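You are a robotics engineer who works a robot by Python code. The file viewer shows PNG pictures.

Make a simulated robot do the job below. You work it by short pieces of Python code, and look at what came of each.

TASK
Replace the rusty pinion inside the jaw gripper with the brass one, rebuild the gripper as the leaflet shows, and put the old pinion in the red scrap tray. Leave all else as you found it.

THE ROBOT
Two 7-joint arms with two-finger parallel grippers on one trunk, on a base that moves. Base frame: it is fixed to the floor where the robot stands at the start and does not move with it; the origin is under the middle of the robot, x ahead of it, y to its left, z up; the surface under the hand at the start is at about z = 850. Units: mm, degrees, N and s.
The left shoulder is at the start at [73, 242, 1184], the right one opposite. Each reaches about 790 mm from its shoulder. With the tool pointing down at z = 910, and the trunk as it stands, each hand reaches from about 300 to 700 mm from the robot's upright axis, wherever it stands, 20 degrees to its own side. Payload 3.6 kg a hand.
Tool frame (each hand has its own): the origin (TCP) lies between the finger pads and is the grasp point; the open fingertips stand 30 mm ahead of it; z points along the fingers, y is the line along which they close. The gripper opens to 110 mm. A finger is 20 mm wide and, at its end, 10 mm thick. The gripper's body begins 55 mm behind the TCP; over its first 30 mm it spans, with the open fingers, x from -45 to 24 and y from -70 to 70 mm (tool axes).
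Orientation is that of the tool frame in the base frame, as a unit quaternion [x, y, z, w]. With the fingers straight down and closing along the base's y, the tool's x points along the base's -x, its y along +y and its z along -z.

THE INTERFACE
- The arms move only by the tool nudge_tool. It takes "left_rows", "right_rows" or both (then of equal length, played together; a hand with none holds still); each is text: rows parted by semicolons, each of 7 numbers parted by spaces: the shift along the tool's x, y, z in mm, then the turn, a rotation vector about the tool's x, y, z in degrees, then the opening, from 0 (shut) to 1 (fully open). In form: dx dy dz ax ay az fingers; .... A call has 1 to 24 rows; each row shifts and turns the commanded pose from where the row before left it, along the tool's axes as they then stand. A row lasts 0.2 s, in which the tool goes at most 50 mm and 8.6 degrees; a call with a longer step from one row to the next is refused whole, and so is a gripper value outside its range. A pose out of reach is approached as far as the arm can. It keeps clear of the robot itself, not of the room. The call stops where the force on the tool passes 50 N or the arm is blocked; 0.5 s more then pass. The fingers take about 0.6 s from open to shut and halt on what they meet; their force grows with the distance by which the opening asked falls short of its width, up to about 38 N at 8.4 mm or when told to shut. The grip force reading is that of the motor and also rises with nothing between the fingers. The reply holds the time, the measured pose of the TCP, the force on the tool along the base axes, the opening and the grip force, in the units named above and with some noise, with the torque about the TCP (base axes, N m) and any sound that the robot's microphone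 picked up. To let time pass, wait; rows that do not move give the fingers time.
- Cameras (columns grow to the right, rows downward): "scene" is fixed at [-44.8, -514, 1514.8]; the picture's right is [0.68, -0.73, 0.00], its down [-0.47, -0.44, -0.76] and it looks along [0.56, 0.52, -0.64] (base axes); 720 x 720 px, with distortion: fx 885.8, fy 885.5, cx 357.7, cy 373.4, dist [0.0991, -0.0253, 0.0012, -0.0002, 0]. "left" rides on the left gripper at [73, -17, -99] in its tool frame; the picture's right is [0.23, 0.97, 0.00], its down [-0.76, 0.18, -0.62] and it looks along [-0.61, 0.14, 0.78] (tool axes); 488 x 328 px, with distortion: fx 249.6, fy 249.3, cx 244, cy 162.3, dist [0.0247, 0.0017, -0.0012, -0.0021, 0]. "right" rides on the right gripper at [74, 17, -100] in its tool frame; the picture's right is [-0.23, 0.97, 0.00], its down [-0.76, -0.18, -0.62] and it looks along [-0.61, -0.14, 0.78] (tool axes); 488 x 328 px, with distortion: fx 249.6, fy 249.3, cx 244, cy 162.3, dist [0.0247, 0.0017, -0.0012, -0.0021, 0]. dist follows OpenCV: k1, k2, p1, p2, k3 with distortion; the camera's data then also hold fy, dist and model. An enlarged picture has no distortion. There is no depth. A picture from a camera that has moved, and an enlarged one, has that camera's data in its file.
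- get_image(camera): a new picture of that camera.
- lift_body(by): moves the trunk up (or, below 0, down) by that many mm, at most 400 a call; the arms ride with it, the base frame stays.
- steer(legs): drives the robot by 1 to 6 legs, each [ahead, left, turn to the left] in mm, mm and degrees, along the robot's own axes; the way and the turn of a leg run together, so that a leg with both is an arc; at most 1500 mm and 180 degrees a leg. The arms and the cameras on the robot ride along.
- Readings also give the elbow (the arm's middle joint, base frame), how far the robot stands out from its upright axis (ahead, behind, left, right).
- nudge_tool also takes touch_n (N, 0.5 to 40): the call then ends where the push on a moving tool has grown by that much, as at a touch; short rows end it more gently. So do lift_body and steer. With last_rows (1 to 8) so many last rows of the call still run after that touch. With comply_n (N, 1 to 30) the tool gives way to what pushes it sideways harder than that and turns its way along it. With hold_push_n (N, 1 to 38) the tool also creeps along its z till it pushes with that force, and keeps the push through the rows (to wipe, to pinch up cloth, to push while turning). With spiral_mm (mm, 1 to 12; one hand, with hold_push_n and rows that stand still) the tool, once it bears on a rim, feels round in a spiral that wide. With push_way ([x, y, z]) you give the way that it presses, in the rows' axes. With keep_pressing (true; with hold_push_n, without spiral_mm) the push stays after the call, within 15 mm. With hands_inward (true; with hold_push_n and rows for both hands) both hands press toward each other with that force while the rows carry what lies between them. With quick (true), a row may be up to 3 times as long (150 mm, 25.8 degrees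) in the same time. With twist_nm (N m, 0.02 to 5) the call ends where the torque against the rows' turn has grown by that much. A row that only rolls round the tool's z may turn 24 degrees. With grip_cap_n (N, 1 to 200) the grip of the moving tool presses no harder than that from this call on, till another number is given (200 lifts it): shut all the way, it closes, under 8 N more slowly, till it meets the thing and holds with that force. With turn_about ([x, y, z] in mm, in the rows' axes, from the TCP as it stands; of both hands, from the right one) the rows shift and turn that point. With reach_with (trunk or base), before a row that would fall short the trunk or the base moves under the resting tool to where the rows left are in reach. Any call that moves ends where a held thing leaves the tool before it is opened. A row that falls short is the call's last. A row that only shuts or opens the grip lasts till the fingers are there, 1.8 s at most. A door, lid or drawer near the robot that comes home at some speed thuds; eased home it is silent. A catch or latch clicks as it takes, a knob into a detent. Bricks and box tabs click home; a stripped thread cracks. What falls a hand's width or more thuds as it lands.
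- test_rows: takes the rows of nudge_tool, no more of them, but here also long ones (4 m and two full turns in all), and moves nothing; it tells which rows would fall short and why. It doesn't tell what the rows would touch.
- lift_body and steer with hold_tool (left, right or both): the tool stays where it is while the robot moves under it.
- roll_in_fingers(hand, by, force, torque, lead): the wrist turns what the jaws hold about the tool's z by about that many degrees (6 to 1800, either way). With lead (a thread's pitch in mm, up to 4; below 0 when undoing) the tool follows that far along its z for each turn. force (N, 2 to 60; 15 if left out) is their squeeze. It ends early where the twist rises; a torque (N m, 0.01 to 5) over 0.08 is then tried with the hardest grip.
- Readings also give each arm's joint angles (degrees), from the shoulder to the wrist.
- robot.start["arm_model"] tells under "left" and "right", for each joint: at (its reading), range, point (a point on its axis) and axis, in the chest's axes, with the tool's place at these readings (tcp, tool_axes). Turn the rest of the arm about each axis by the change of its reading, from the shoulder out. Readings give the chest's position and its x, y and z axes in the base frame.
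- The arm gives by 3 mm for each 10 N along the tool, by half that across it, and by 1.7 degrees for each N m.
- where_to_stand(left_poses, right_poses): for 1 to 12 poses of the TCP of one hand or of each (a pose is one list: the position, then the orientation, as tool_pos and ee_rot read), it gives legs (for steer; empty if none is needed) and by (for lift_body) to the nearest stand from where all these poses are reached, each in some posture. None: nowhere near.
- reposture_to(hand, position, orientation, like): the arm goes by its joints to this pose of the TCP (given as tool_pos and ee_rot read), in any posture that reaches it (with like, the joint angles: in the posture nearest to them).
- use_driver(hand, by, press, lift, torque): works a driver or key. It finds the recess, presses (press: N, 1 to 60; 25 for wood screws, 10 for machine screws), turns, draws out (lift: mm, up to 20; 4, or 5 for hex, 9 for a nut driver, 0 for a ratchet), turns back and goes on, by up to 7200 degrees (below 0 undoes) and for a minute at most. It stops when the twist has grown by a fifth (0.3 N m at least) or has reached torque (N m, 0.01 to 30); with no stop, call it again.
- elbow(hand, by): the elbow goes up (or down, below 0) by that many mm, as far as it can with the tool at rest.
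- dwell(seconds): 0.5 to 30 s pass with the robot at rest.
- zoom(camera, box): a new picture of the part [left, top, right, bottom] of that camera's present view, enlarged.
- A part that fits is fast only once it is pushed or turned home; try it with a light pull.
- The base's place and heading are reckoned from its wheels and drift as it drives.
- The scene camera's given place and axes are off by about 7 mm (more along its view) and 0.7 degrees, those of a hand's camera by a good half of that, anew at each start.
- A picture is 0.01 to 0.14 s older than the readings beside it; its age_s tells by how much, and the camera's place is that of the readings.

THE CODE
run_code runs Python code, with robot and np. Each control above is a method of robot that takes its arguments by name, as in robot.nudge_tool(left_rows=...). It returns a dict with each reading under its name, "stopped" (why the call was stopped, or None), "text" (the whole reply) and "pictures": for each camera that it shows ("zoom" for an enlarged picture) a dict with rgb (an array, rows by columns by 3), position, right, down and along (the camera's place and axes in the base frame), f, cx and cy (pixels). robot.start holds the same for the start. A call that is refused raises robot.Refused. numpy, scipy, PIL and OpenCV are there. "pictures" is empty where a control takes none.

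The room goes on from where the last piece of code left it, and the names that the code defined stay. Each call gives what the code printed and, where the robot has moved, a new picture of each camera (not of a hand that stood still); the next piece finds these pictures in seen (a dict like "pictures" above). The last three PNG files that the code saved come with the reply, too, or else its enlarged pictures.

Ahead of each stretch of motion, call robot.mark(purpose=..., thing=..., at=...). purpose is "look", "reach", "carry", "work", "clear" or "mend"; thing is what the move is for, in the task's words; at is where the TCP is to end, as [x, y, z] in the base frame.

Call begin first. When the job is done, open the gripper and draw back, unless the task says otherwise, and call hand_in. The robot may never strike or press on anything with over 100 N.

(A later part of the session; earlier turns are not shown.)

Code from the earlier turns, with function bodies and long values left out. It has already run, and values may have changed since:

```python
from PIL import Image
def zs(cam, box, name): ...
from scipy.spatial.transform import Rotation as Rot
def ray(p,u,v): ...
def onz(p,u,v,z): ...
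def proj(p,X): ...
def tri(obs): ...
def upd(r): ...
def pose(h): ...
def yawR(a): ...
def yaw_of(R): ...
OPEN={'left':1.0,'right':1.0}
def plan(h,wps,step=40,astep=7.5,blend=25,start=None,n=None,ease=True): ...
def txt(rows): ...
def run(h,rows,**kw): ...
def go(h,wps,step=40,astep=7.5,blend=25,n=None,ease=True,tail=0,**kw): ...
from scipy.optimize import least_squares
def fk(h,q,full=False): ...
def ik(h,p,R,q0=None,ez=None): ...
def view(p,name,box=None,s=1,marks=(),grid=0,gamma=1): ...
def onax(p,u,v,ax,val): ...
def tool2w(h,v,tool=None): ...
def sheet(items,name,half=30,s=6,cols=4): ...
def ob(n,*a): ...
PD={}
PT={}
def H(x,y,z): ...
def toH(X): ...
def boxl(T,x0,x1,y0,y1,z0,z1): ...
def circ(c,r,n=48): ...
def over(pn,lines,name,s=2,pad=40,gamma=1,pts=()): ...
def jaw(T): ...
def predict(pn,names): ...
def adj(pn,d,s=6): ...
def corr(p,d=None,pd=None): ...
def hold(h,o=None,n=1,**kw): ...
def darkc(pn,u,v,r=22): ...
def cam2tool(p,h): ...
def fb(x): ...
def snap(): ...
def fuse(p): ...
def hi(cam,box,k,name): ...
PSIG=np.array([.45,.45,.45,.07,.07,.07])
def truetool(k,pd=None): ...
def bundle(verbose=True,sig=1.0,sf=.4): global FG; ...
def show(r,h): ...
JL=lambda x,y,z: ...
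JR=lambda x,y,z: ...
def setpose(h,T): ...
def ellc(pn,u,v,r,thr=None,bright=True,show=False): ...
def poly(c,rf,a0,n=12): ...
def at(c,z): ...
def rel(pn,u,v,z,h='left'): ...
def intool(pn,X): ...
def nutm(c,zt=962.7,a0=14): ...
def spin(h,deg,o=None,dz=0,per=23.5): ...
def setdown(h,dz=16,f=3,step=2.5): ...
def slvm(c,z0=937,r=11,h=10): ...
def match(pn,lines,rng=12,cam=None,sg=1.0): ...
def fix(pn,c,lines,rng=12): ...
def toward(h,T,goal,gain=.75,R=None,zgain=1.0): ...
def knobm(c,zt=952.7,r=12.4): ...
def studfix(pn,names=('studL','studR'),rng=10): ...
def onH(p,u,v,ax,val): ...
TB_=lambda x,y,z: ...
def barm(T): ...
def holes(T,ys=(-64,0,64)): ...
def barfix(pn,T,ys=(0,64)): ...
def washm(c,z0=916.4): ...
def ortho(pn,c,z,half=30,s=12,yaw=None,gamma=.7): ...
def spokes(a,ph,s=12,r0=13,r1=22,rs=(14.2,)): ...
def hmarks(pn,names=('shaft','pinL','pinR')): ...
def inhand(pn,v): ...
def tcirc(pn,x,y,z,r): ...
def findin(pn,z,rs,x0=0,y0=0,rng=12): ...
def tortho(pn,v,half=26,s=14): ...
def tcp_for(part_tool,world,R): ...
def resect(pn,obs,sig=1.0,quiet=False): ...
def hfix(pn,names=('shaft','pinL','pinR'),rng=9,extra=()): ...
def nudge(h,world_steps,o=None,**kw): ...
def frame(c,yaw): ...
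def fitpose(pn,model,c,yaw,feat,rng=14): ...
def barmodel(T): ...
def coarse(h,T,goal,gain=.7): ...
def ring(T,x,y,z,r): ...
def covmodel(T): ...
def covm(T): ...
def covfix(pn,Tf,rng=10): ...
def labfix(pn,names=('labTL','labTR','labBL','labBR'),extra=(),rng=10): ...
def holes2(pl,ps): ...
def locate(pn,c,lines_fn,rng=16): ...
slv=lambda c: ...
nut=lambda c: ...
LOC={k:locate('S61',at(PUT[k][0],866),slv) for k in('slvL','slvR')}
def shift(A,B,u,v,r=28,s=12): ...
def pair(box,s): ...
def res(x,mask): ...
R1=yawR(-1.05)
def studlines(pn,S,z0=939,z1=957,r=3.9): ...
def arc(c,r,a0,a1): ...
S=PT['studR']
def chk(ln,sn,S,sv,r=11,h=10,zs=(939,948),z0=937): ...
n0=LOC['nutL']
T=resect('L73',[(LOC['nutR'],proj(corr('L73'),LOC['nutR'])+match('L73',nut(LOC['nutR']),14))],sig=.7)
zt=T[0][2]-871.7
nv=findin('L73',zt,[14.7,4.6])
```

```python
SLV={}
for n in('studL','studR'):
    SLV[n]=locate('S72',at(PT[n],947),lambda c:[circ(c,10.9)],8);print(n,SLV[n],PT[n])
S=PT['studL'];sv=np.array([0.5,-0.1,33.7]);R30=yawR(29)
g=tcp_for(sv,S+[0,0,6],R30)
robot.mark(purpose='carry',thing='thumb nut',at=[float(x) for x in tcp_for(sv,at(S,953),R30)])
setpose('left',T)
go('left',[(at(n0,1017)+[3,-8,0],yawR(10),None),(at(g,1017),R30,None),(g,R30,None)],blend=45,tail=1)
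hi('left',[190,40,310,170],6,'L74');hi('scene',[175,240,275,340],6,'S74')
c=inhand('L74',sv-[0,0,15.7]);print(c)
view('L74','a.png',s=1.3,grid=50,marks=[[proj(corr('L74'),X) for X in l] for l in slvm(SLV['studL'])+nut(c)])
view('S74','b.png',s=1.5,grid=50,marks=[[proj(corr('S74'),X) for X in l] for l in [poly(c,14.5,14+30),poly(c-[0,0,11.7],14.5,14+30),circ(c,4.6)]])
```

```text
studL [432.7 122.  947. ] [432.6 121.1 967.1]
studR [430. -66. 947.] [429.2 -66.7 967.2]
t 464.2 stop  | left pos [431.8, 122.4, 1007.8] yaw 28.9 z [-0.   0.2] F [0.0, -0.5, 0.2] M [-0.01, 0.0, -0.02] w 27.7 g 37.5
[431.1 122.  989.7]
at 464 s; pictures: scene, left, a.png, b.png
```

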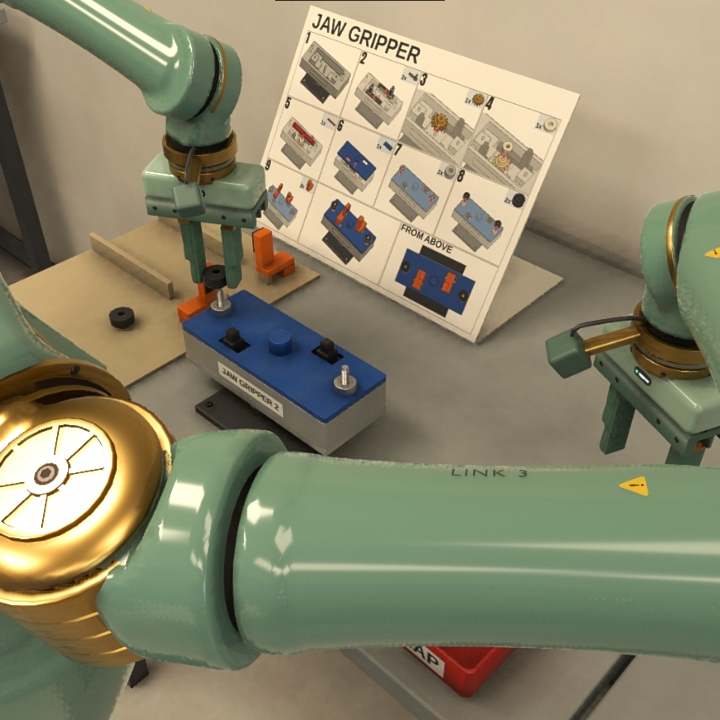

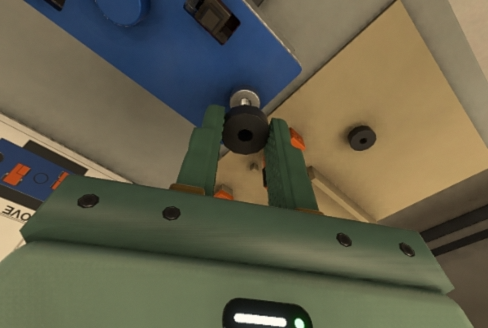

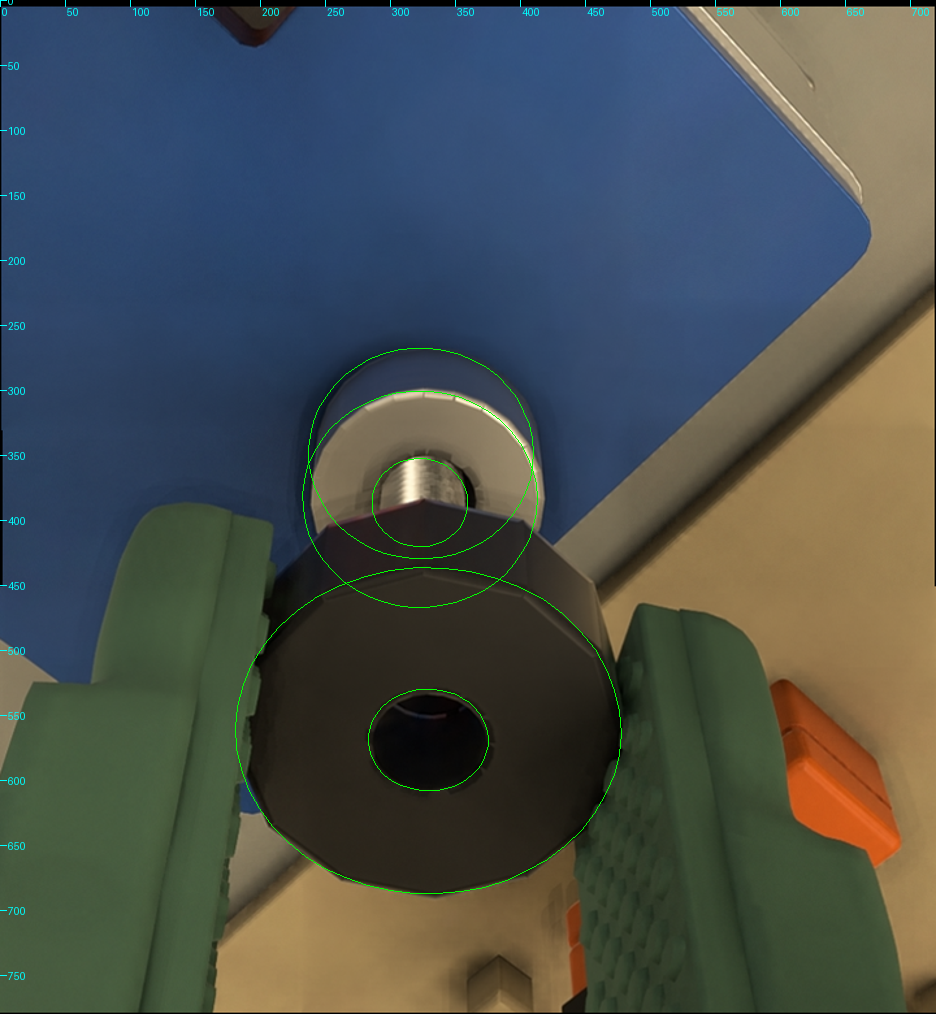

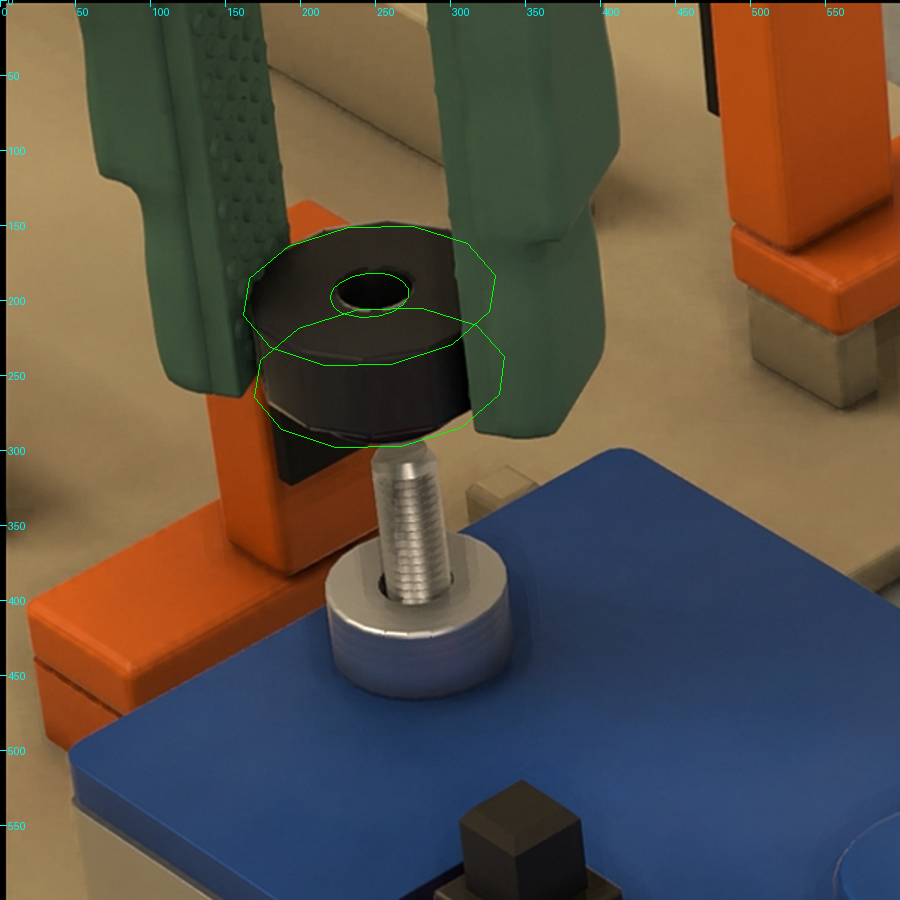

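```python
def nutchk(ln,sn,name,zt,show_=True):
    S=PT[name];PD.pop(ln,None);C=corr(ln);sl=SLV[name]
    a0=np.degrees(np.arctan2(*(C['position']-sl)[1::-1]))
    Ls=[arc(sl,10.9,a0-85,a0+85)]
    u1=proj(C,sl)+match(ln,Ls,14)
    v=findin(ln,zt,[4.6,14.7],.5,0);u2=proj(C,inhand(ln,v))
    c=inhand(ln,v);yw=yaw_of(truetool(ln)[1]);Cs=corr(sn)
    Ln=lambda c:[poly(c,14.3,yw),circ(c,4.5)]
    u3=proj(Cs,c)+match(sn,Ln(c),9)
    def f(x):
        PD[ln]=x[:6];C=corr(ln);c=inhand(ln,x[6:9])
        return np.r_[(proj(C,sl)-u1)/1.2,(proj(C,c)-u2)/1.2,(proj(Cs,c)-u3)/1.0,x[:6]/PSIG,(x[8]-zt)/.5]
    s=least_squares(f,np.r_[np.zeros(6),v]);f(s.x);c=inhand(ln,s.x[6:9]);T=truetool(ln)
    print('res',s.fun[:6],'nut in tool',s.x[6:9],'top',c,'bottom z',round(c[2]-15.7,1),'need',(S-c)[:2],'tool',T[0],'tilt',T[1].apply([0,0,100])[:2])
    if show_:
        over(ln,Ls+nut(c),'a.png',s=2,pad=20);over(sn,Ln(c)+[circ(sl,10.9)],'b.png',s=2.5,pad=30,gamma=.7)
    return T,c
T,c=nutchk('L74','S74','studL',18.0)
```

```text
res [-0.  -0.2 -0.3  0.3 -0.4  0.5] nut in tool [ 0.6 -0.1 17.8] top [431.5 121.6 990.2] bottom z 974.5 need [ 1.  -0.5] tool [ 432.   121.9 1008. ] tilt [-0.   0.1]
at 464 s; pictures: a.png, b.png
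```

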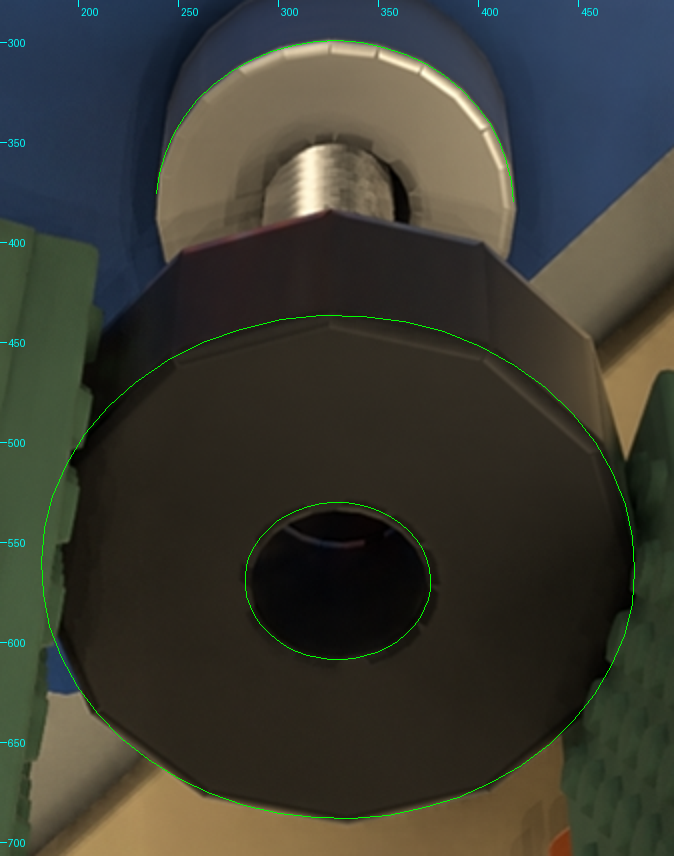

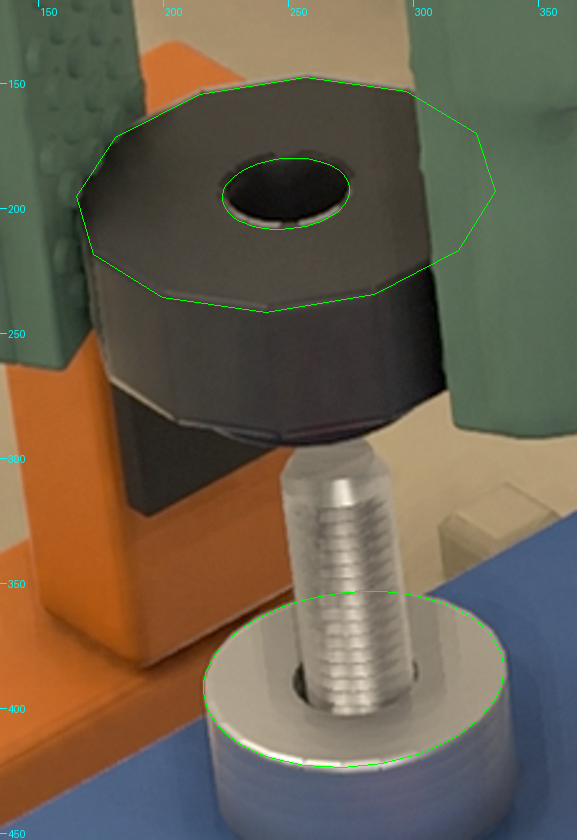

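```python
r=nudge('left',[((.9,-.5,-5),1),((0,0,0),1)])
hi('left',[190,40,310,170],6,'L75');hi('scene',[175,240,275,340],6,'S75')
T,c=nutchk('L75','S75','studL',17.9)
```

```text
t 464.8 stop  | left pos [433.2, 121.1, 1001.1] yaw 29.2 z [-0.1  0.4] F [-0.2, 0.5, -0.2] M [0.0, -0.02, 0.0] w 27.7 g 38.5
res [ 0.3 -0.3 -0.1  0.2 -0.1  0.4] nut in tool [ 0.7 -0.1 17.7] top [432.6 120.6 984.2] bottom z 968.5 need [-0.   0.5] tool [ 433.2  121.  1001.8] tilt [-0.   0.3]
at 465 s; pictures: scene, left, a.png, b.png
```

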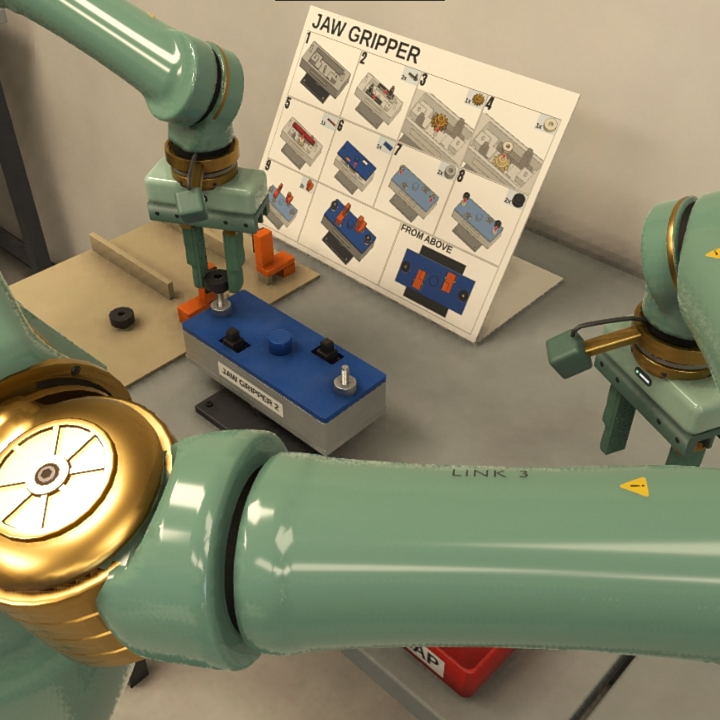

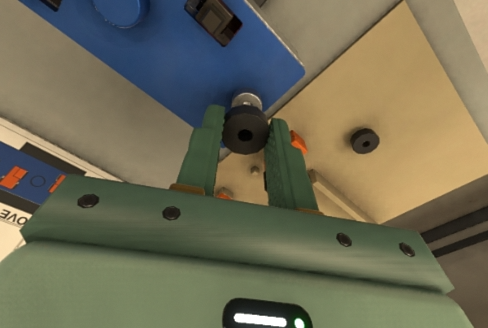

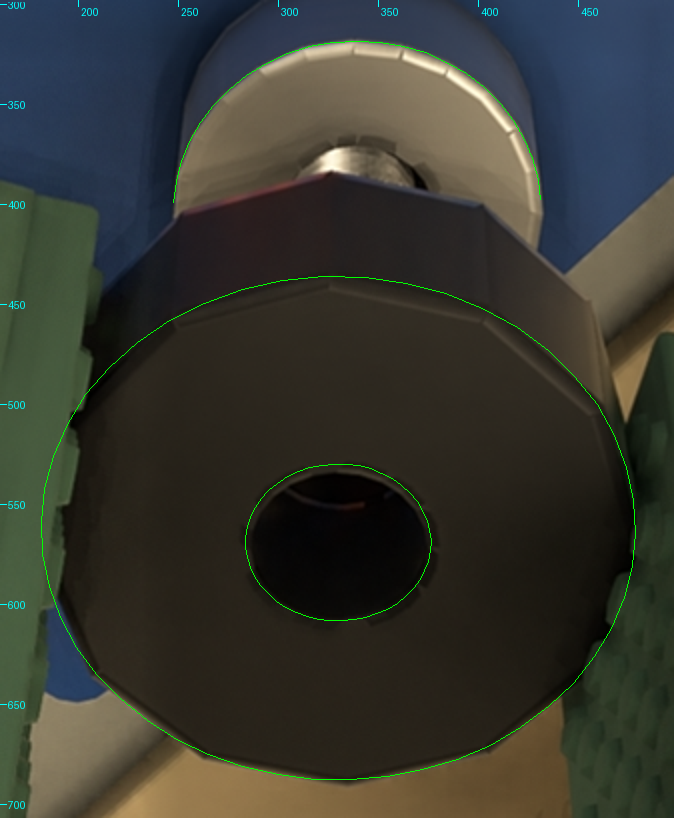

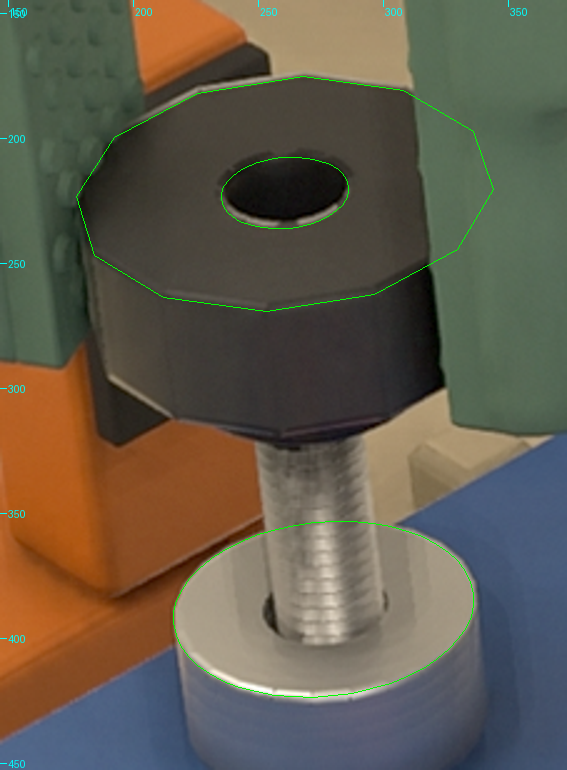

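```python
r=nudge('left',[((0,.3,-2),1),((0,0,-17.5),7)],touch_n=5)
hi('left',[190,40,310,170],6,'L76');hi('scene',[175,240,275,340],6,'S76')
def nutz(sn,name,z0,yw=None):
    S=PT[name];Cs=corr(sn);best=[]
    c=at(S,z0);yw=yaw_of(pose('left')[1]) if yw is None else yw
    Ln=lambda c:[poly(c,14.3,yw),circ(c,4.5)]
    u=proj(Cs,c)+match(sn,Ln(c),14)
    s=least_squares(lambda z:proj(Cs,at(S,z[0]))-u,[z0]);print('nut top z',round(s.x[0],2),'side px',s.fun)
    over(sn,Ln(at(S,s.x[0]))+[circ(S,3),circ(SLV[name],10.9)],'b.png',s=3,pad=40,gamma=.7);return s.x[0]
nutz('S76','studL',pose('left')[0][2]-17.8)
```

```text
t 467.1 stop stopped in row 8 (left hand): the force on the tool changed by as much as w | left pos [433.8, 121.3, 985.2] yaw 29.2 z [ 0.1 -0.2] F [0.6, -1.6, 2.5] M [-0.11, -0.01, 0.02] w 27.7 g 37.8
nut top z 967.72 side px [-0.2  0. ]
at 467 s; pictures: scene, left, b.png
```

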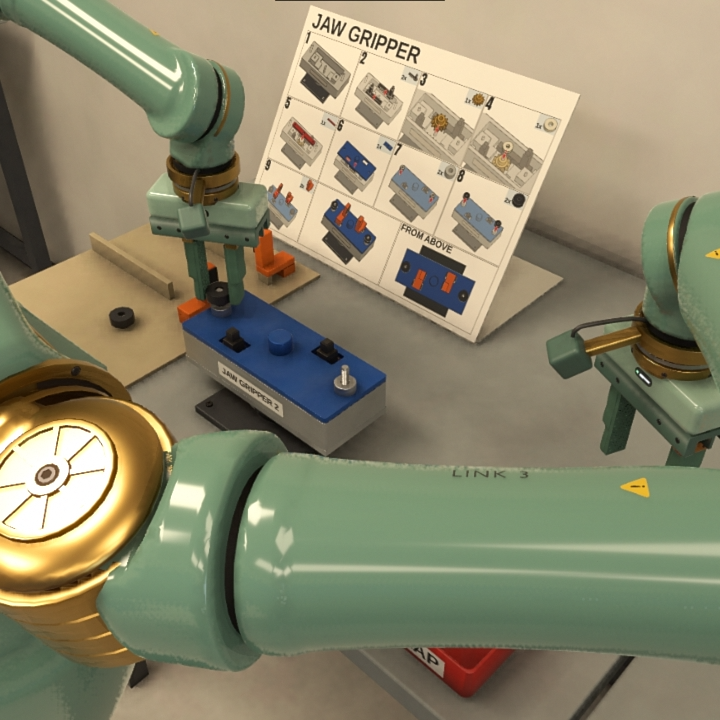

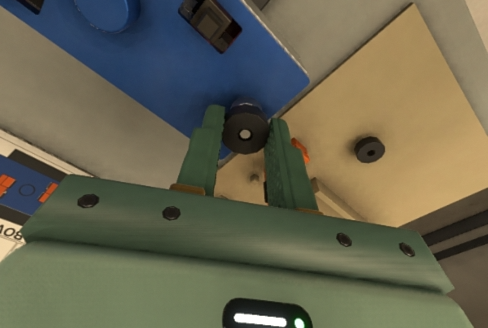

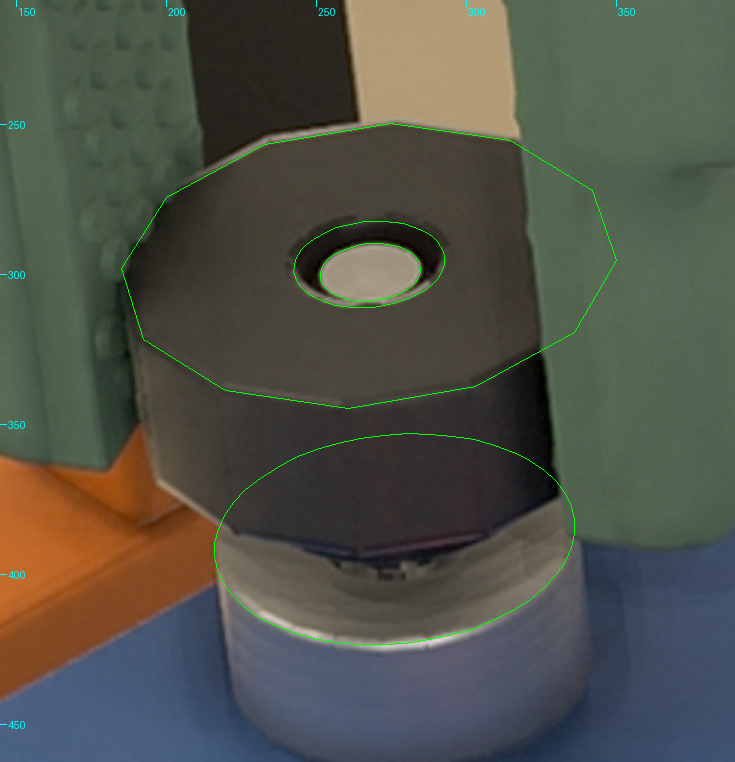

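```python
robot.mark(purpose='work',thing='thumb nut',at=[float(S[0]),float(S[1]),980.6])
r=upd(robot.roll_in_fingers(hand='left',by=1800,force=20,torque=0.6,lead=1.25));show(r,'left');OPEN['left']=r['left_gripper_width']/110
print(r['text'])
hi('left',[190,40,310,170],6,'L77');hi('scene',[175,240,275,340],6,'S77')
view('L77','a.png',s=1.2,grid=50,marks=[[proj(corr('L77'),X) for X in l] for l in [circ(S,3),circ(at(S,962.8),14.7)]])
view('S77','b.png',s=1.5,grid=50,marks=[[proj(corr('S77'),X) for X in l] for l in [circ(S,3),circ(at(S,962.8),14.7)]])
```

```text
t 533.8 stop  | left pos [432.3, 120.8, 981.3] yaw 78.1 z [1.1 0.9] F [1.3, 0.1, 1.3] M [0.02, 0.0, 0.02] w 42.9 g 0.1
    fingers rolled: 1390.0 | strokes: 8
time: 533.8
left_tool_pos: [432.3, 120.8, 981.3]
left_ee_rot: [-0.63, 0.777, 0.0, 0.007]
left_wrist_force: [1.3, 0.1, 1.3]
left_mean force: [0.54, 0.07, -0.25]
left_moment: [0.02, 0.0, 0.02]
left_gripper_width: 42.9
left_grasp_force: 0.1
left_joint angles: [85.0, 33.7, -76.9, 113.8, 124.4, -124.2, -160.7]
left_elbow: [344.0, 393.6, 1126.4]
right_tool_pos: [485.0, -347.6, 1001.4]
right_ee_rot: [0.215, 0.977, 0.002, 0.001]
right_wrist_force: [-0.4, 0.6, -0.6]
right_mean force: [-0.13, -0.09, -0.04]
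right_moment: [-0.03, -0.03, -0.03]
right_gripper_width: 60.1
right_grasp_force: 0.0
right_joint angles: [115.6, 61.1, -111.4, 101.4, -113.2, 98.6, -147.1]
right_elbow: [242.5, -501.3, 1225.9]
trunk travel left (down, up): [-301.0, 462.0]
robot x, y, heading: [0.6, -0.3, -0.0]
stands out: [533.0, 270.0, 457.0, 574.0]
chest position: [53.2, -1.1, 1188.5]
chest axes: [[0.9892, 0.0, -0.1469], [0.0, 1.0, 0.0001], [0.1469, -0.0001, 0.9892]]
fingers rolled: 1390.0
strokes: 8
at 534 s; pictures: scene, left, a.png, b.png
```

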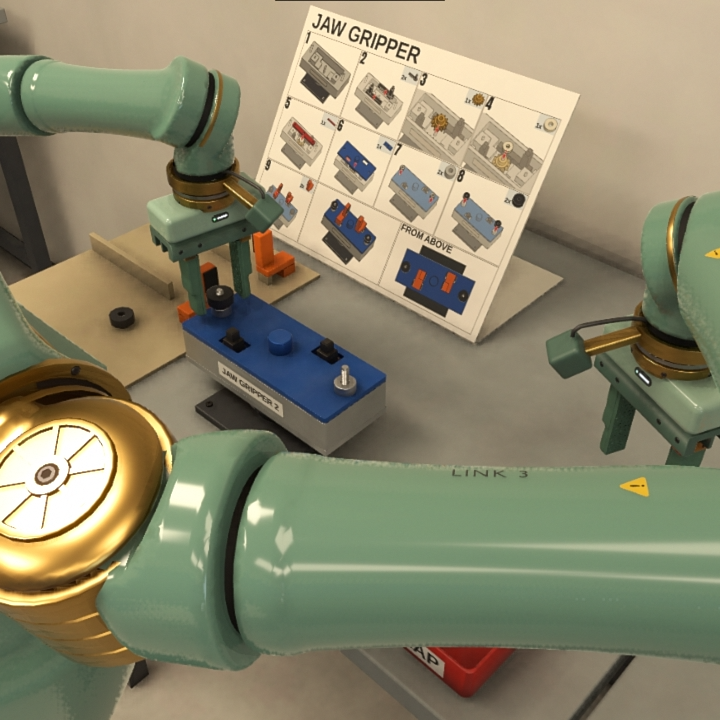

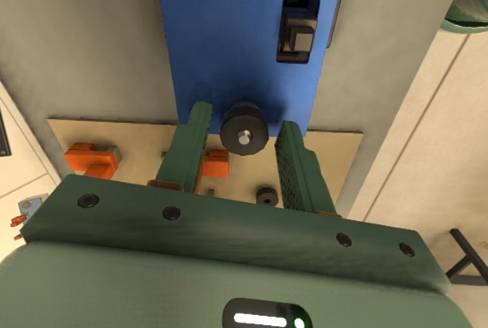

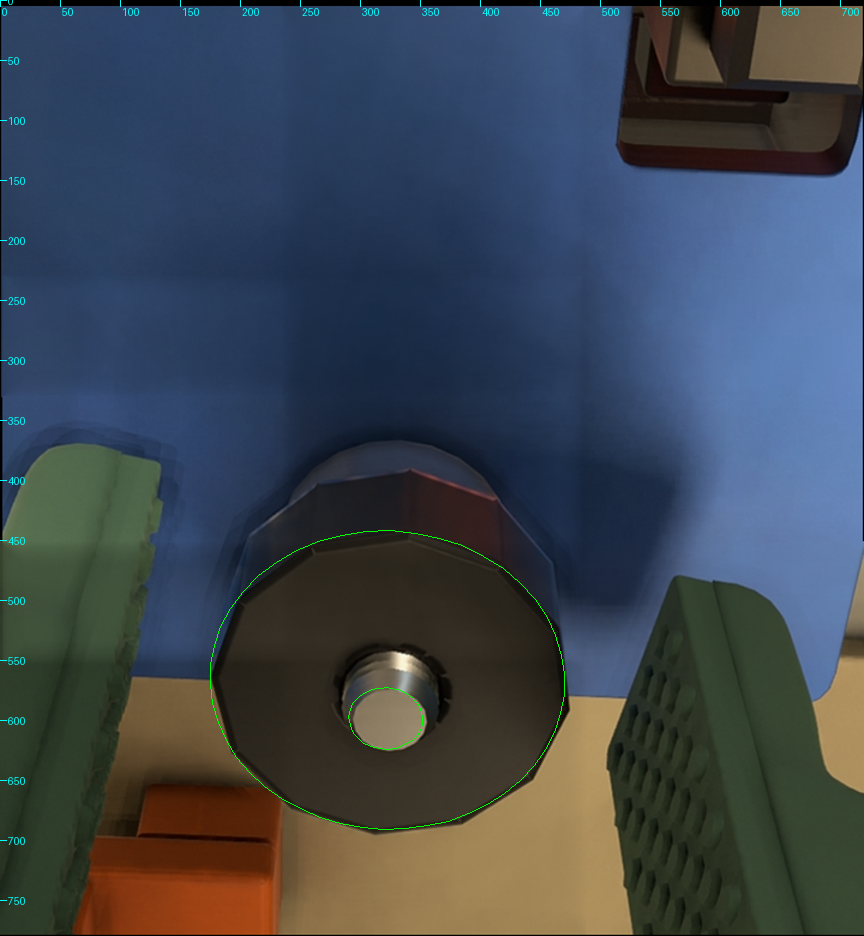

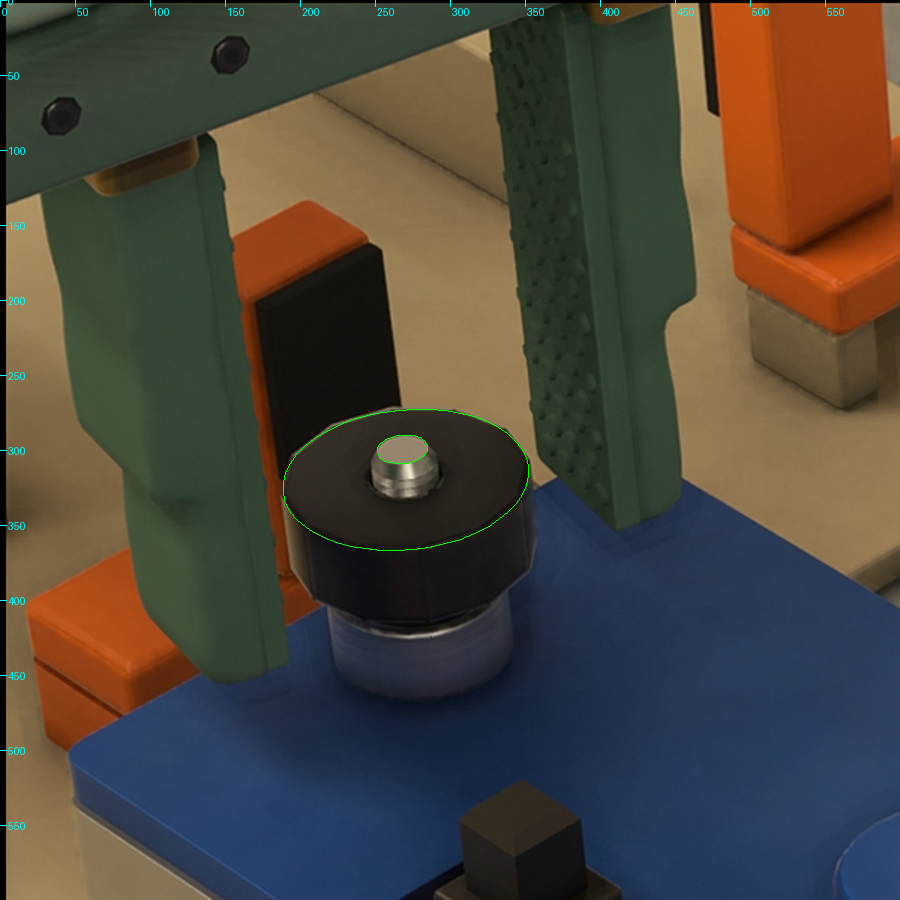

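```python
r=upd(robot.roll_in_fingers(hand='left',by=540,force=20,torque=0.6,lead=1.25));show(r,'left');OPEN['left']=r['left_gripper_width']/110
print(r['stopped'])
hi('left',[190,40,310,170],6,'L78');hi('scene',[200,270,400,430],6,'S78')
Image.fromarray(np.hstack([np.array(view(k,None,box=[10,70,250,310],s=3.3,gamma=.6)) for k in('S12','S78')])).save('b.png')
```

```text
t 565.7 stop the twist at the wrist rose to the torque asked for | left pos [431.6, 120.7, 980.9] yaw -176.1 z [-0.   0.2] F [-0.5, -0.3, -0.6] M [-0.02, 0.0, -0.01] w 41.8 g 0.1
    fingers rolled: 244.0 | strokes: 4 | stopped: the twist at the wrist rose to the torque asked for
the twist at the wrist rose to the torque asked for
at 566 s; pictures: scene, left, b.png
```

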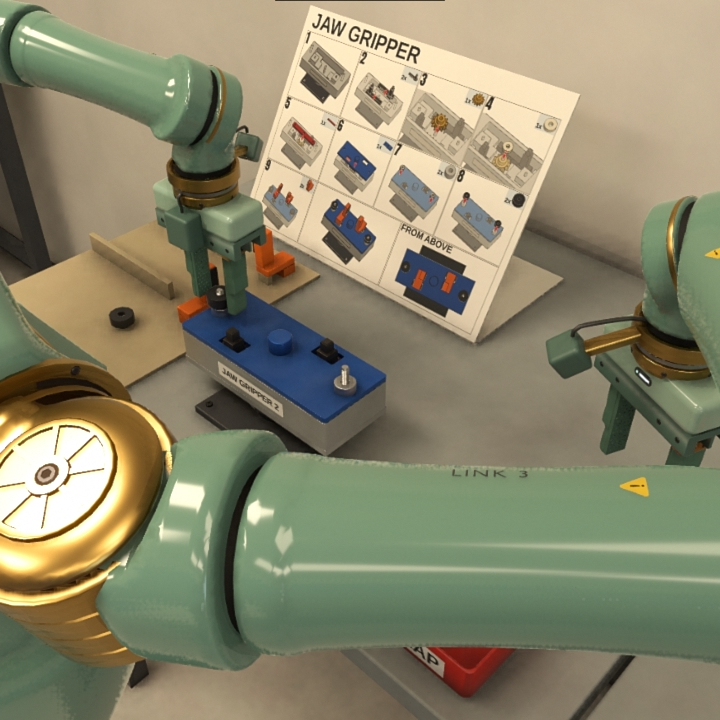

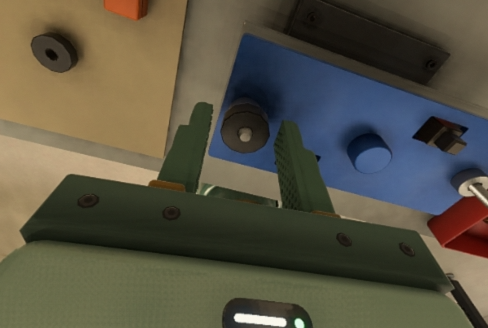

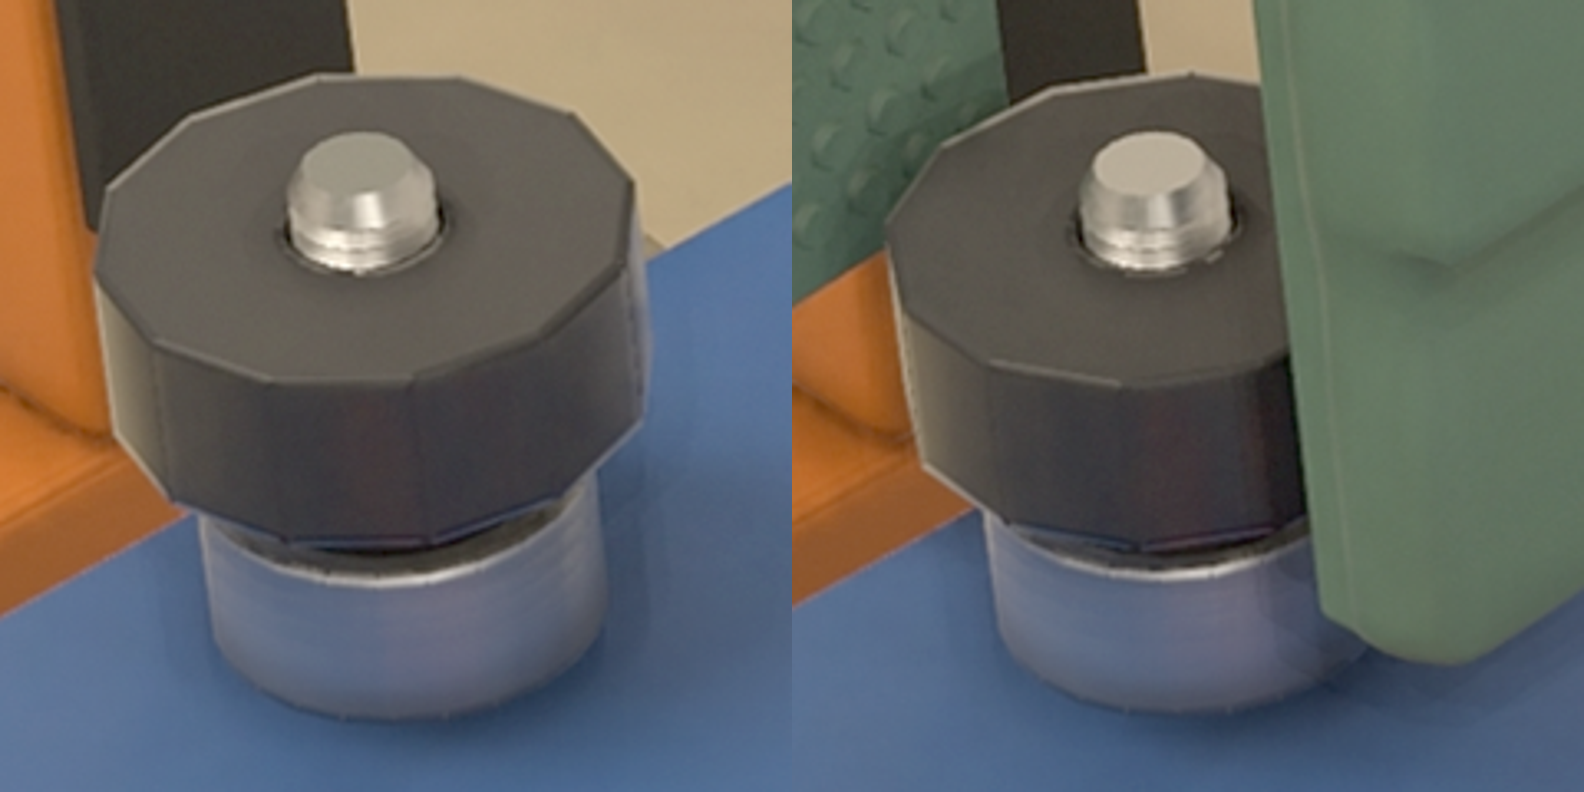

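```python
n1=LOC['nutR'];R61=yawR(-61)
robot.mark(purpose='reach',thing='thumb nut',at=[float(x) for x in at(n1,890.5)])
p0,R0=pose('left')
rows=spin('left',-69,o=42,dz=-33)
st=(p0+R0.apply([0,0,-33]),R0*Rot.from_rotvec([0,0,-69],degrees=True));OPEN['left']=42/110
rows+=plan('left',[(np.array([424,165,1020]),yawR(-92),42),(at(n1,985)+[3,-14,0],yawR(-70),None),(at(n1,911),R61,None)],blend=35,start=st)
run('left',rows+[[0]*6+[42/110]])
hi('left',[180,60,320,190],5,'L79')
T=fix('L79',n1,nut(n1),rng=24)
over('L79',[poly(n1,14.3,-1),circ(n1,4.5)],'a.png',s=2)
```

```text
Traceback (most recent call last):
  File "code127", line 7, in <module>
    run('left',rows+[[0]*6+[42/110]])
    ~~~^^^^^^^^^^^^^^^^^^^^^^^^^^^^^^
  File "code5", line 51, in run
    r=upd(robot.nudge_tool(**{h+'_rows':txt(rows[i:i+24])},**kw)); OPEN[h]=rows[i:i+24][-1][6]; show(r,h)
          ~~~~~~~~~~~~~~~~^^^^^^^^^^^^^^^^^^^^^^^^^^^^^^^^^^^^^^
Refused: row 1 steps farther than a row can; nothing moved
at 566 s; pictures: scene
```

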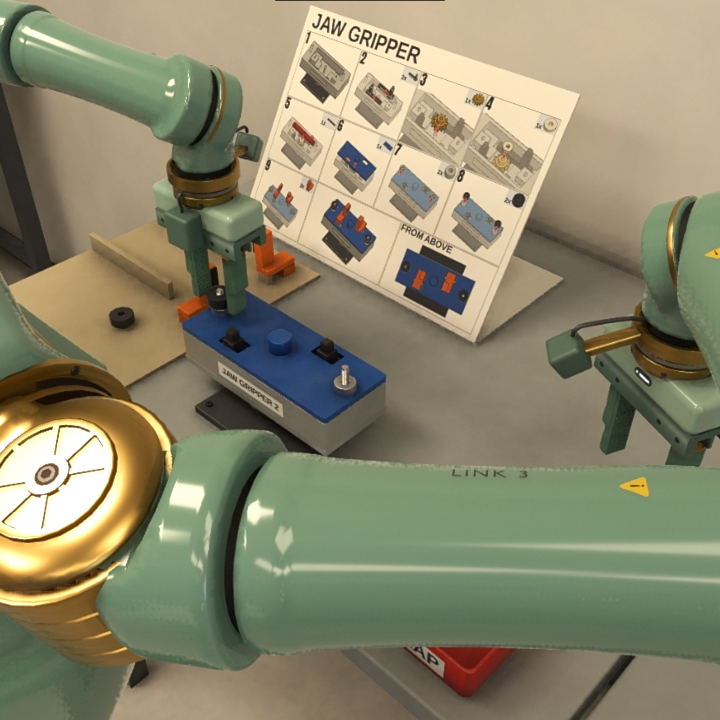

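```python
p0,R0=pose('left')
go('left',[(at(p0,1012),yawR(-158),42),(np.array([424,165,1022]),yawR(-128),42),(at(n1,985)+[3,-14,0],yawR(-84),None),(at(n1,935),R61,None),(at(n1,911),R61,None)],blend=30,astep=8.2,tail=1)
hi('left',[180,60,320,190],5,'L79')
T=fix('L79',n1,nut(n1),rng=24)
over('L79',[poly(n1,14.3,-1),circ(n1,4.5)],'a.png',s=2)
```

```text
t 569.5 stop  | left pos [398.1, 280.5, 913.5] yaw -60.8 z [0.2 0.3] F [0.9, -0.1, -0.1] M [-0.05, 0.0, 0.0] w 41.8 g 0.0
shift [-1.5  0. ]
resect [0.16, -0.0, -0.0, 0.0, 0.01, 0.0] res [0. 0.] tool [399.2 280.1 913.1] yaw -60.83
at 570 s; pictures: scene, left, a.png
```

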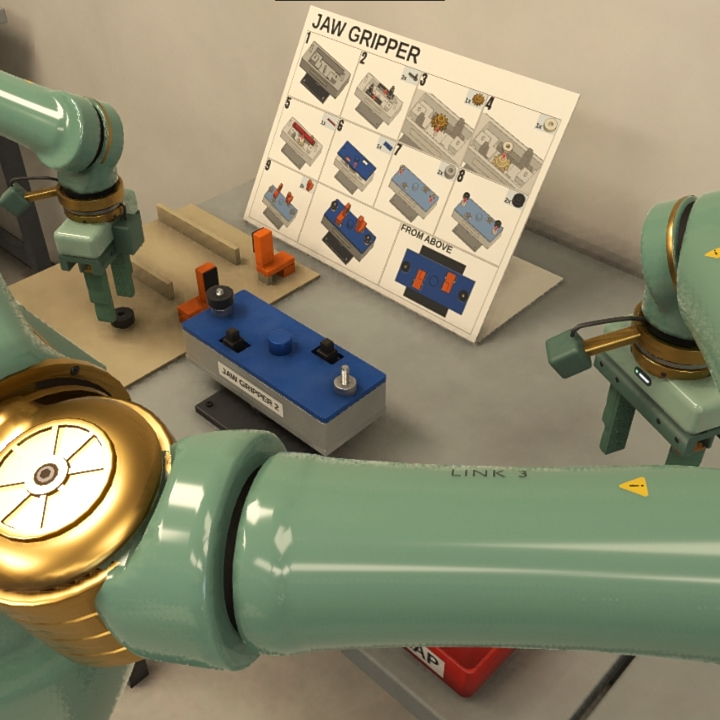

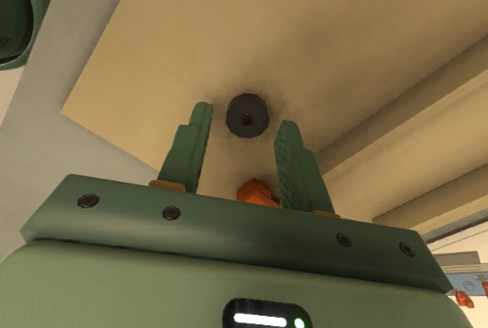

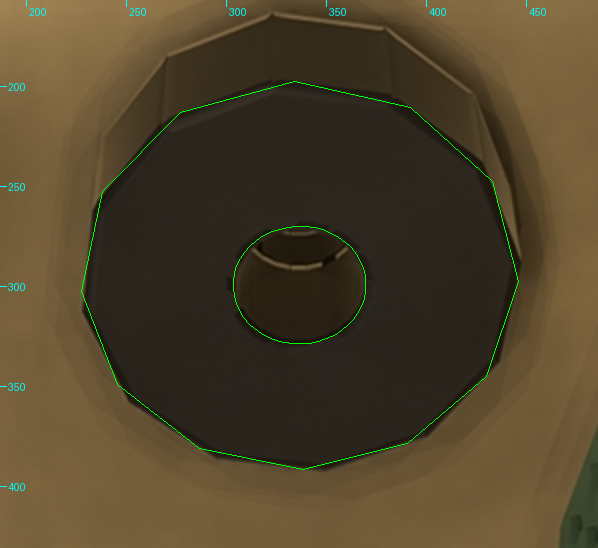

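```python
coarse('left',T,n1,gain=.8)
run('left',plan('left',[(at(n1,891),yawR(-56.5),None)],n=3)+[[0]*6+[33/110]]+[[0]*6+[0]]*2)
hi('left',[180,70,320,200],5,'L80');T=truetool('L80')
zt=T[0][2]-871.7
nv=findin('L80',zt,[14.7,4.6]);print('in hand',nv,T[0])
over('L80',nut(inhand('L80',nv)),'a.png',s=1.5)
```

```text
t 571.6 stop  | left pos [403.7, 278.4, 891.0] yaw -56.7 z [ 0.4 -0.5] F [0.4, 1.0, -0.3] M [-0.03, -0.01, 0.01] w 27.6 g 38.2
in hand [ 0.9 -0.  19.4] [403.3 278.2 891.1]
at 572 s; pictures: scene, left, a.png
```

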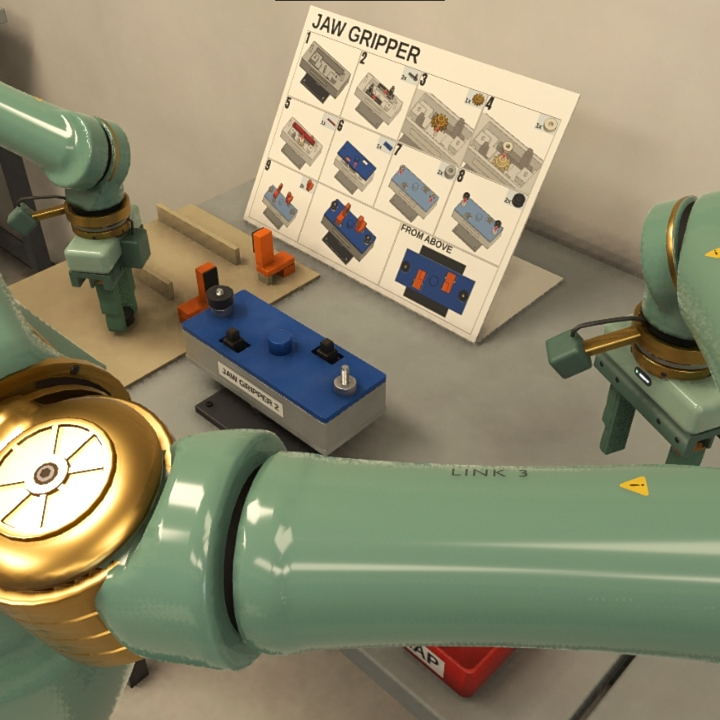

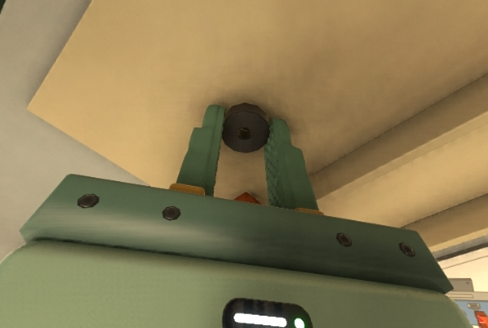

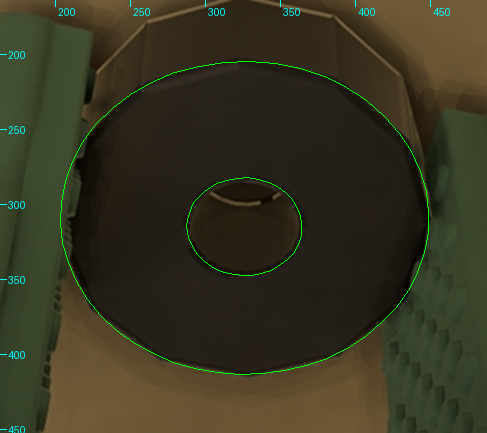

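```python
S=PT['studR'];sv=np.array([0.9,0,35.1])
g=tcp_for(sv,S+[0,0,7],R30)
robot.mark(purpose='carry',thing='thumb nut',at=[float(x) for x in tcp_for(sv,at(S,952),R30)])
setpose('left',T)
go('left',[(at(n1,1024)+[2,-22,0],yawR(-34),None),(at(g,1024),R30,None),(g,R30,None)],blend=70,tail=1)
hi('left',[190,40,310,170],6,'L81');hi('scene',[295,315,395,415],6,'S81')
T,c=nutchk('L81','S81','studR',19.4)
```

```text
t 575.2 stop  | left pos [436.0, -67.0, 1008.5] yaw 29.0 z [-0.2 -0.1] F [0.4, 0.0, -0.3] M [0.01, -0.01, -0.02] w 27.9 g 38.1
res [ 0.3 -0.2  0.   0.1  0.   0.2] nut in tool [ 0.9  0.  19.3] top [435.4 -67.4 989.6] bottom z 973.9 need [-6.2  0.7] tool [ 436.3  -67.  1008.9] tilt [-0.2  0. ]
at 575 s; pictures: scene, left, a.png, b.png
```

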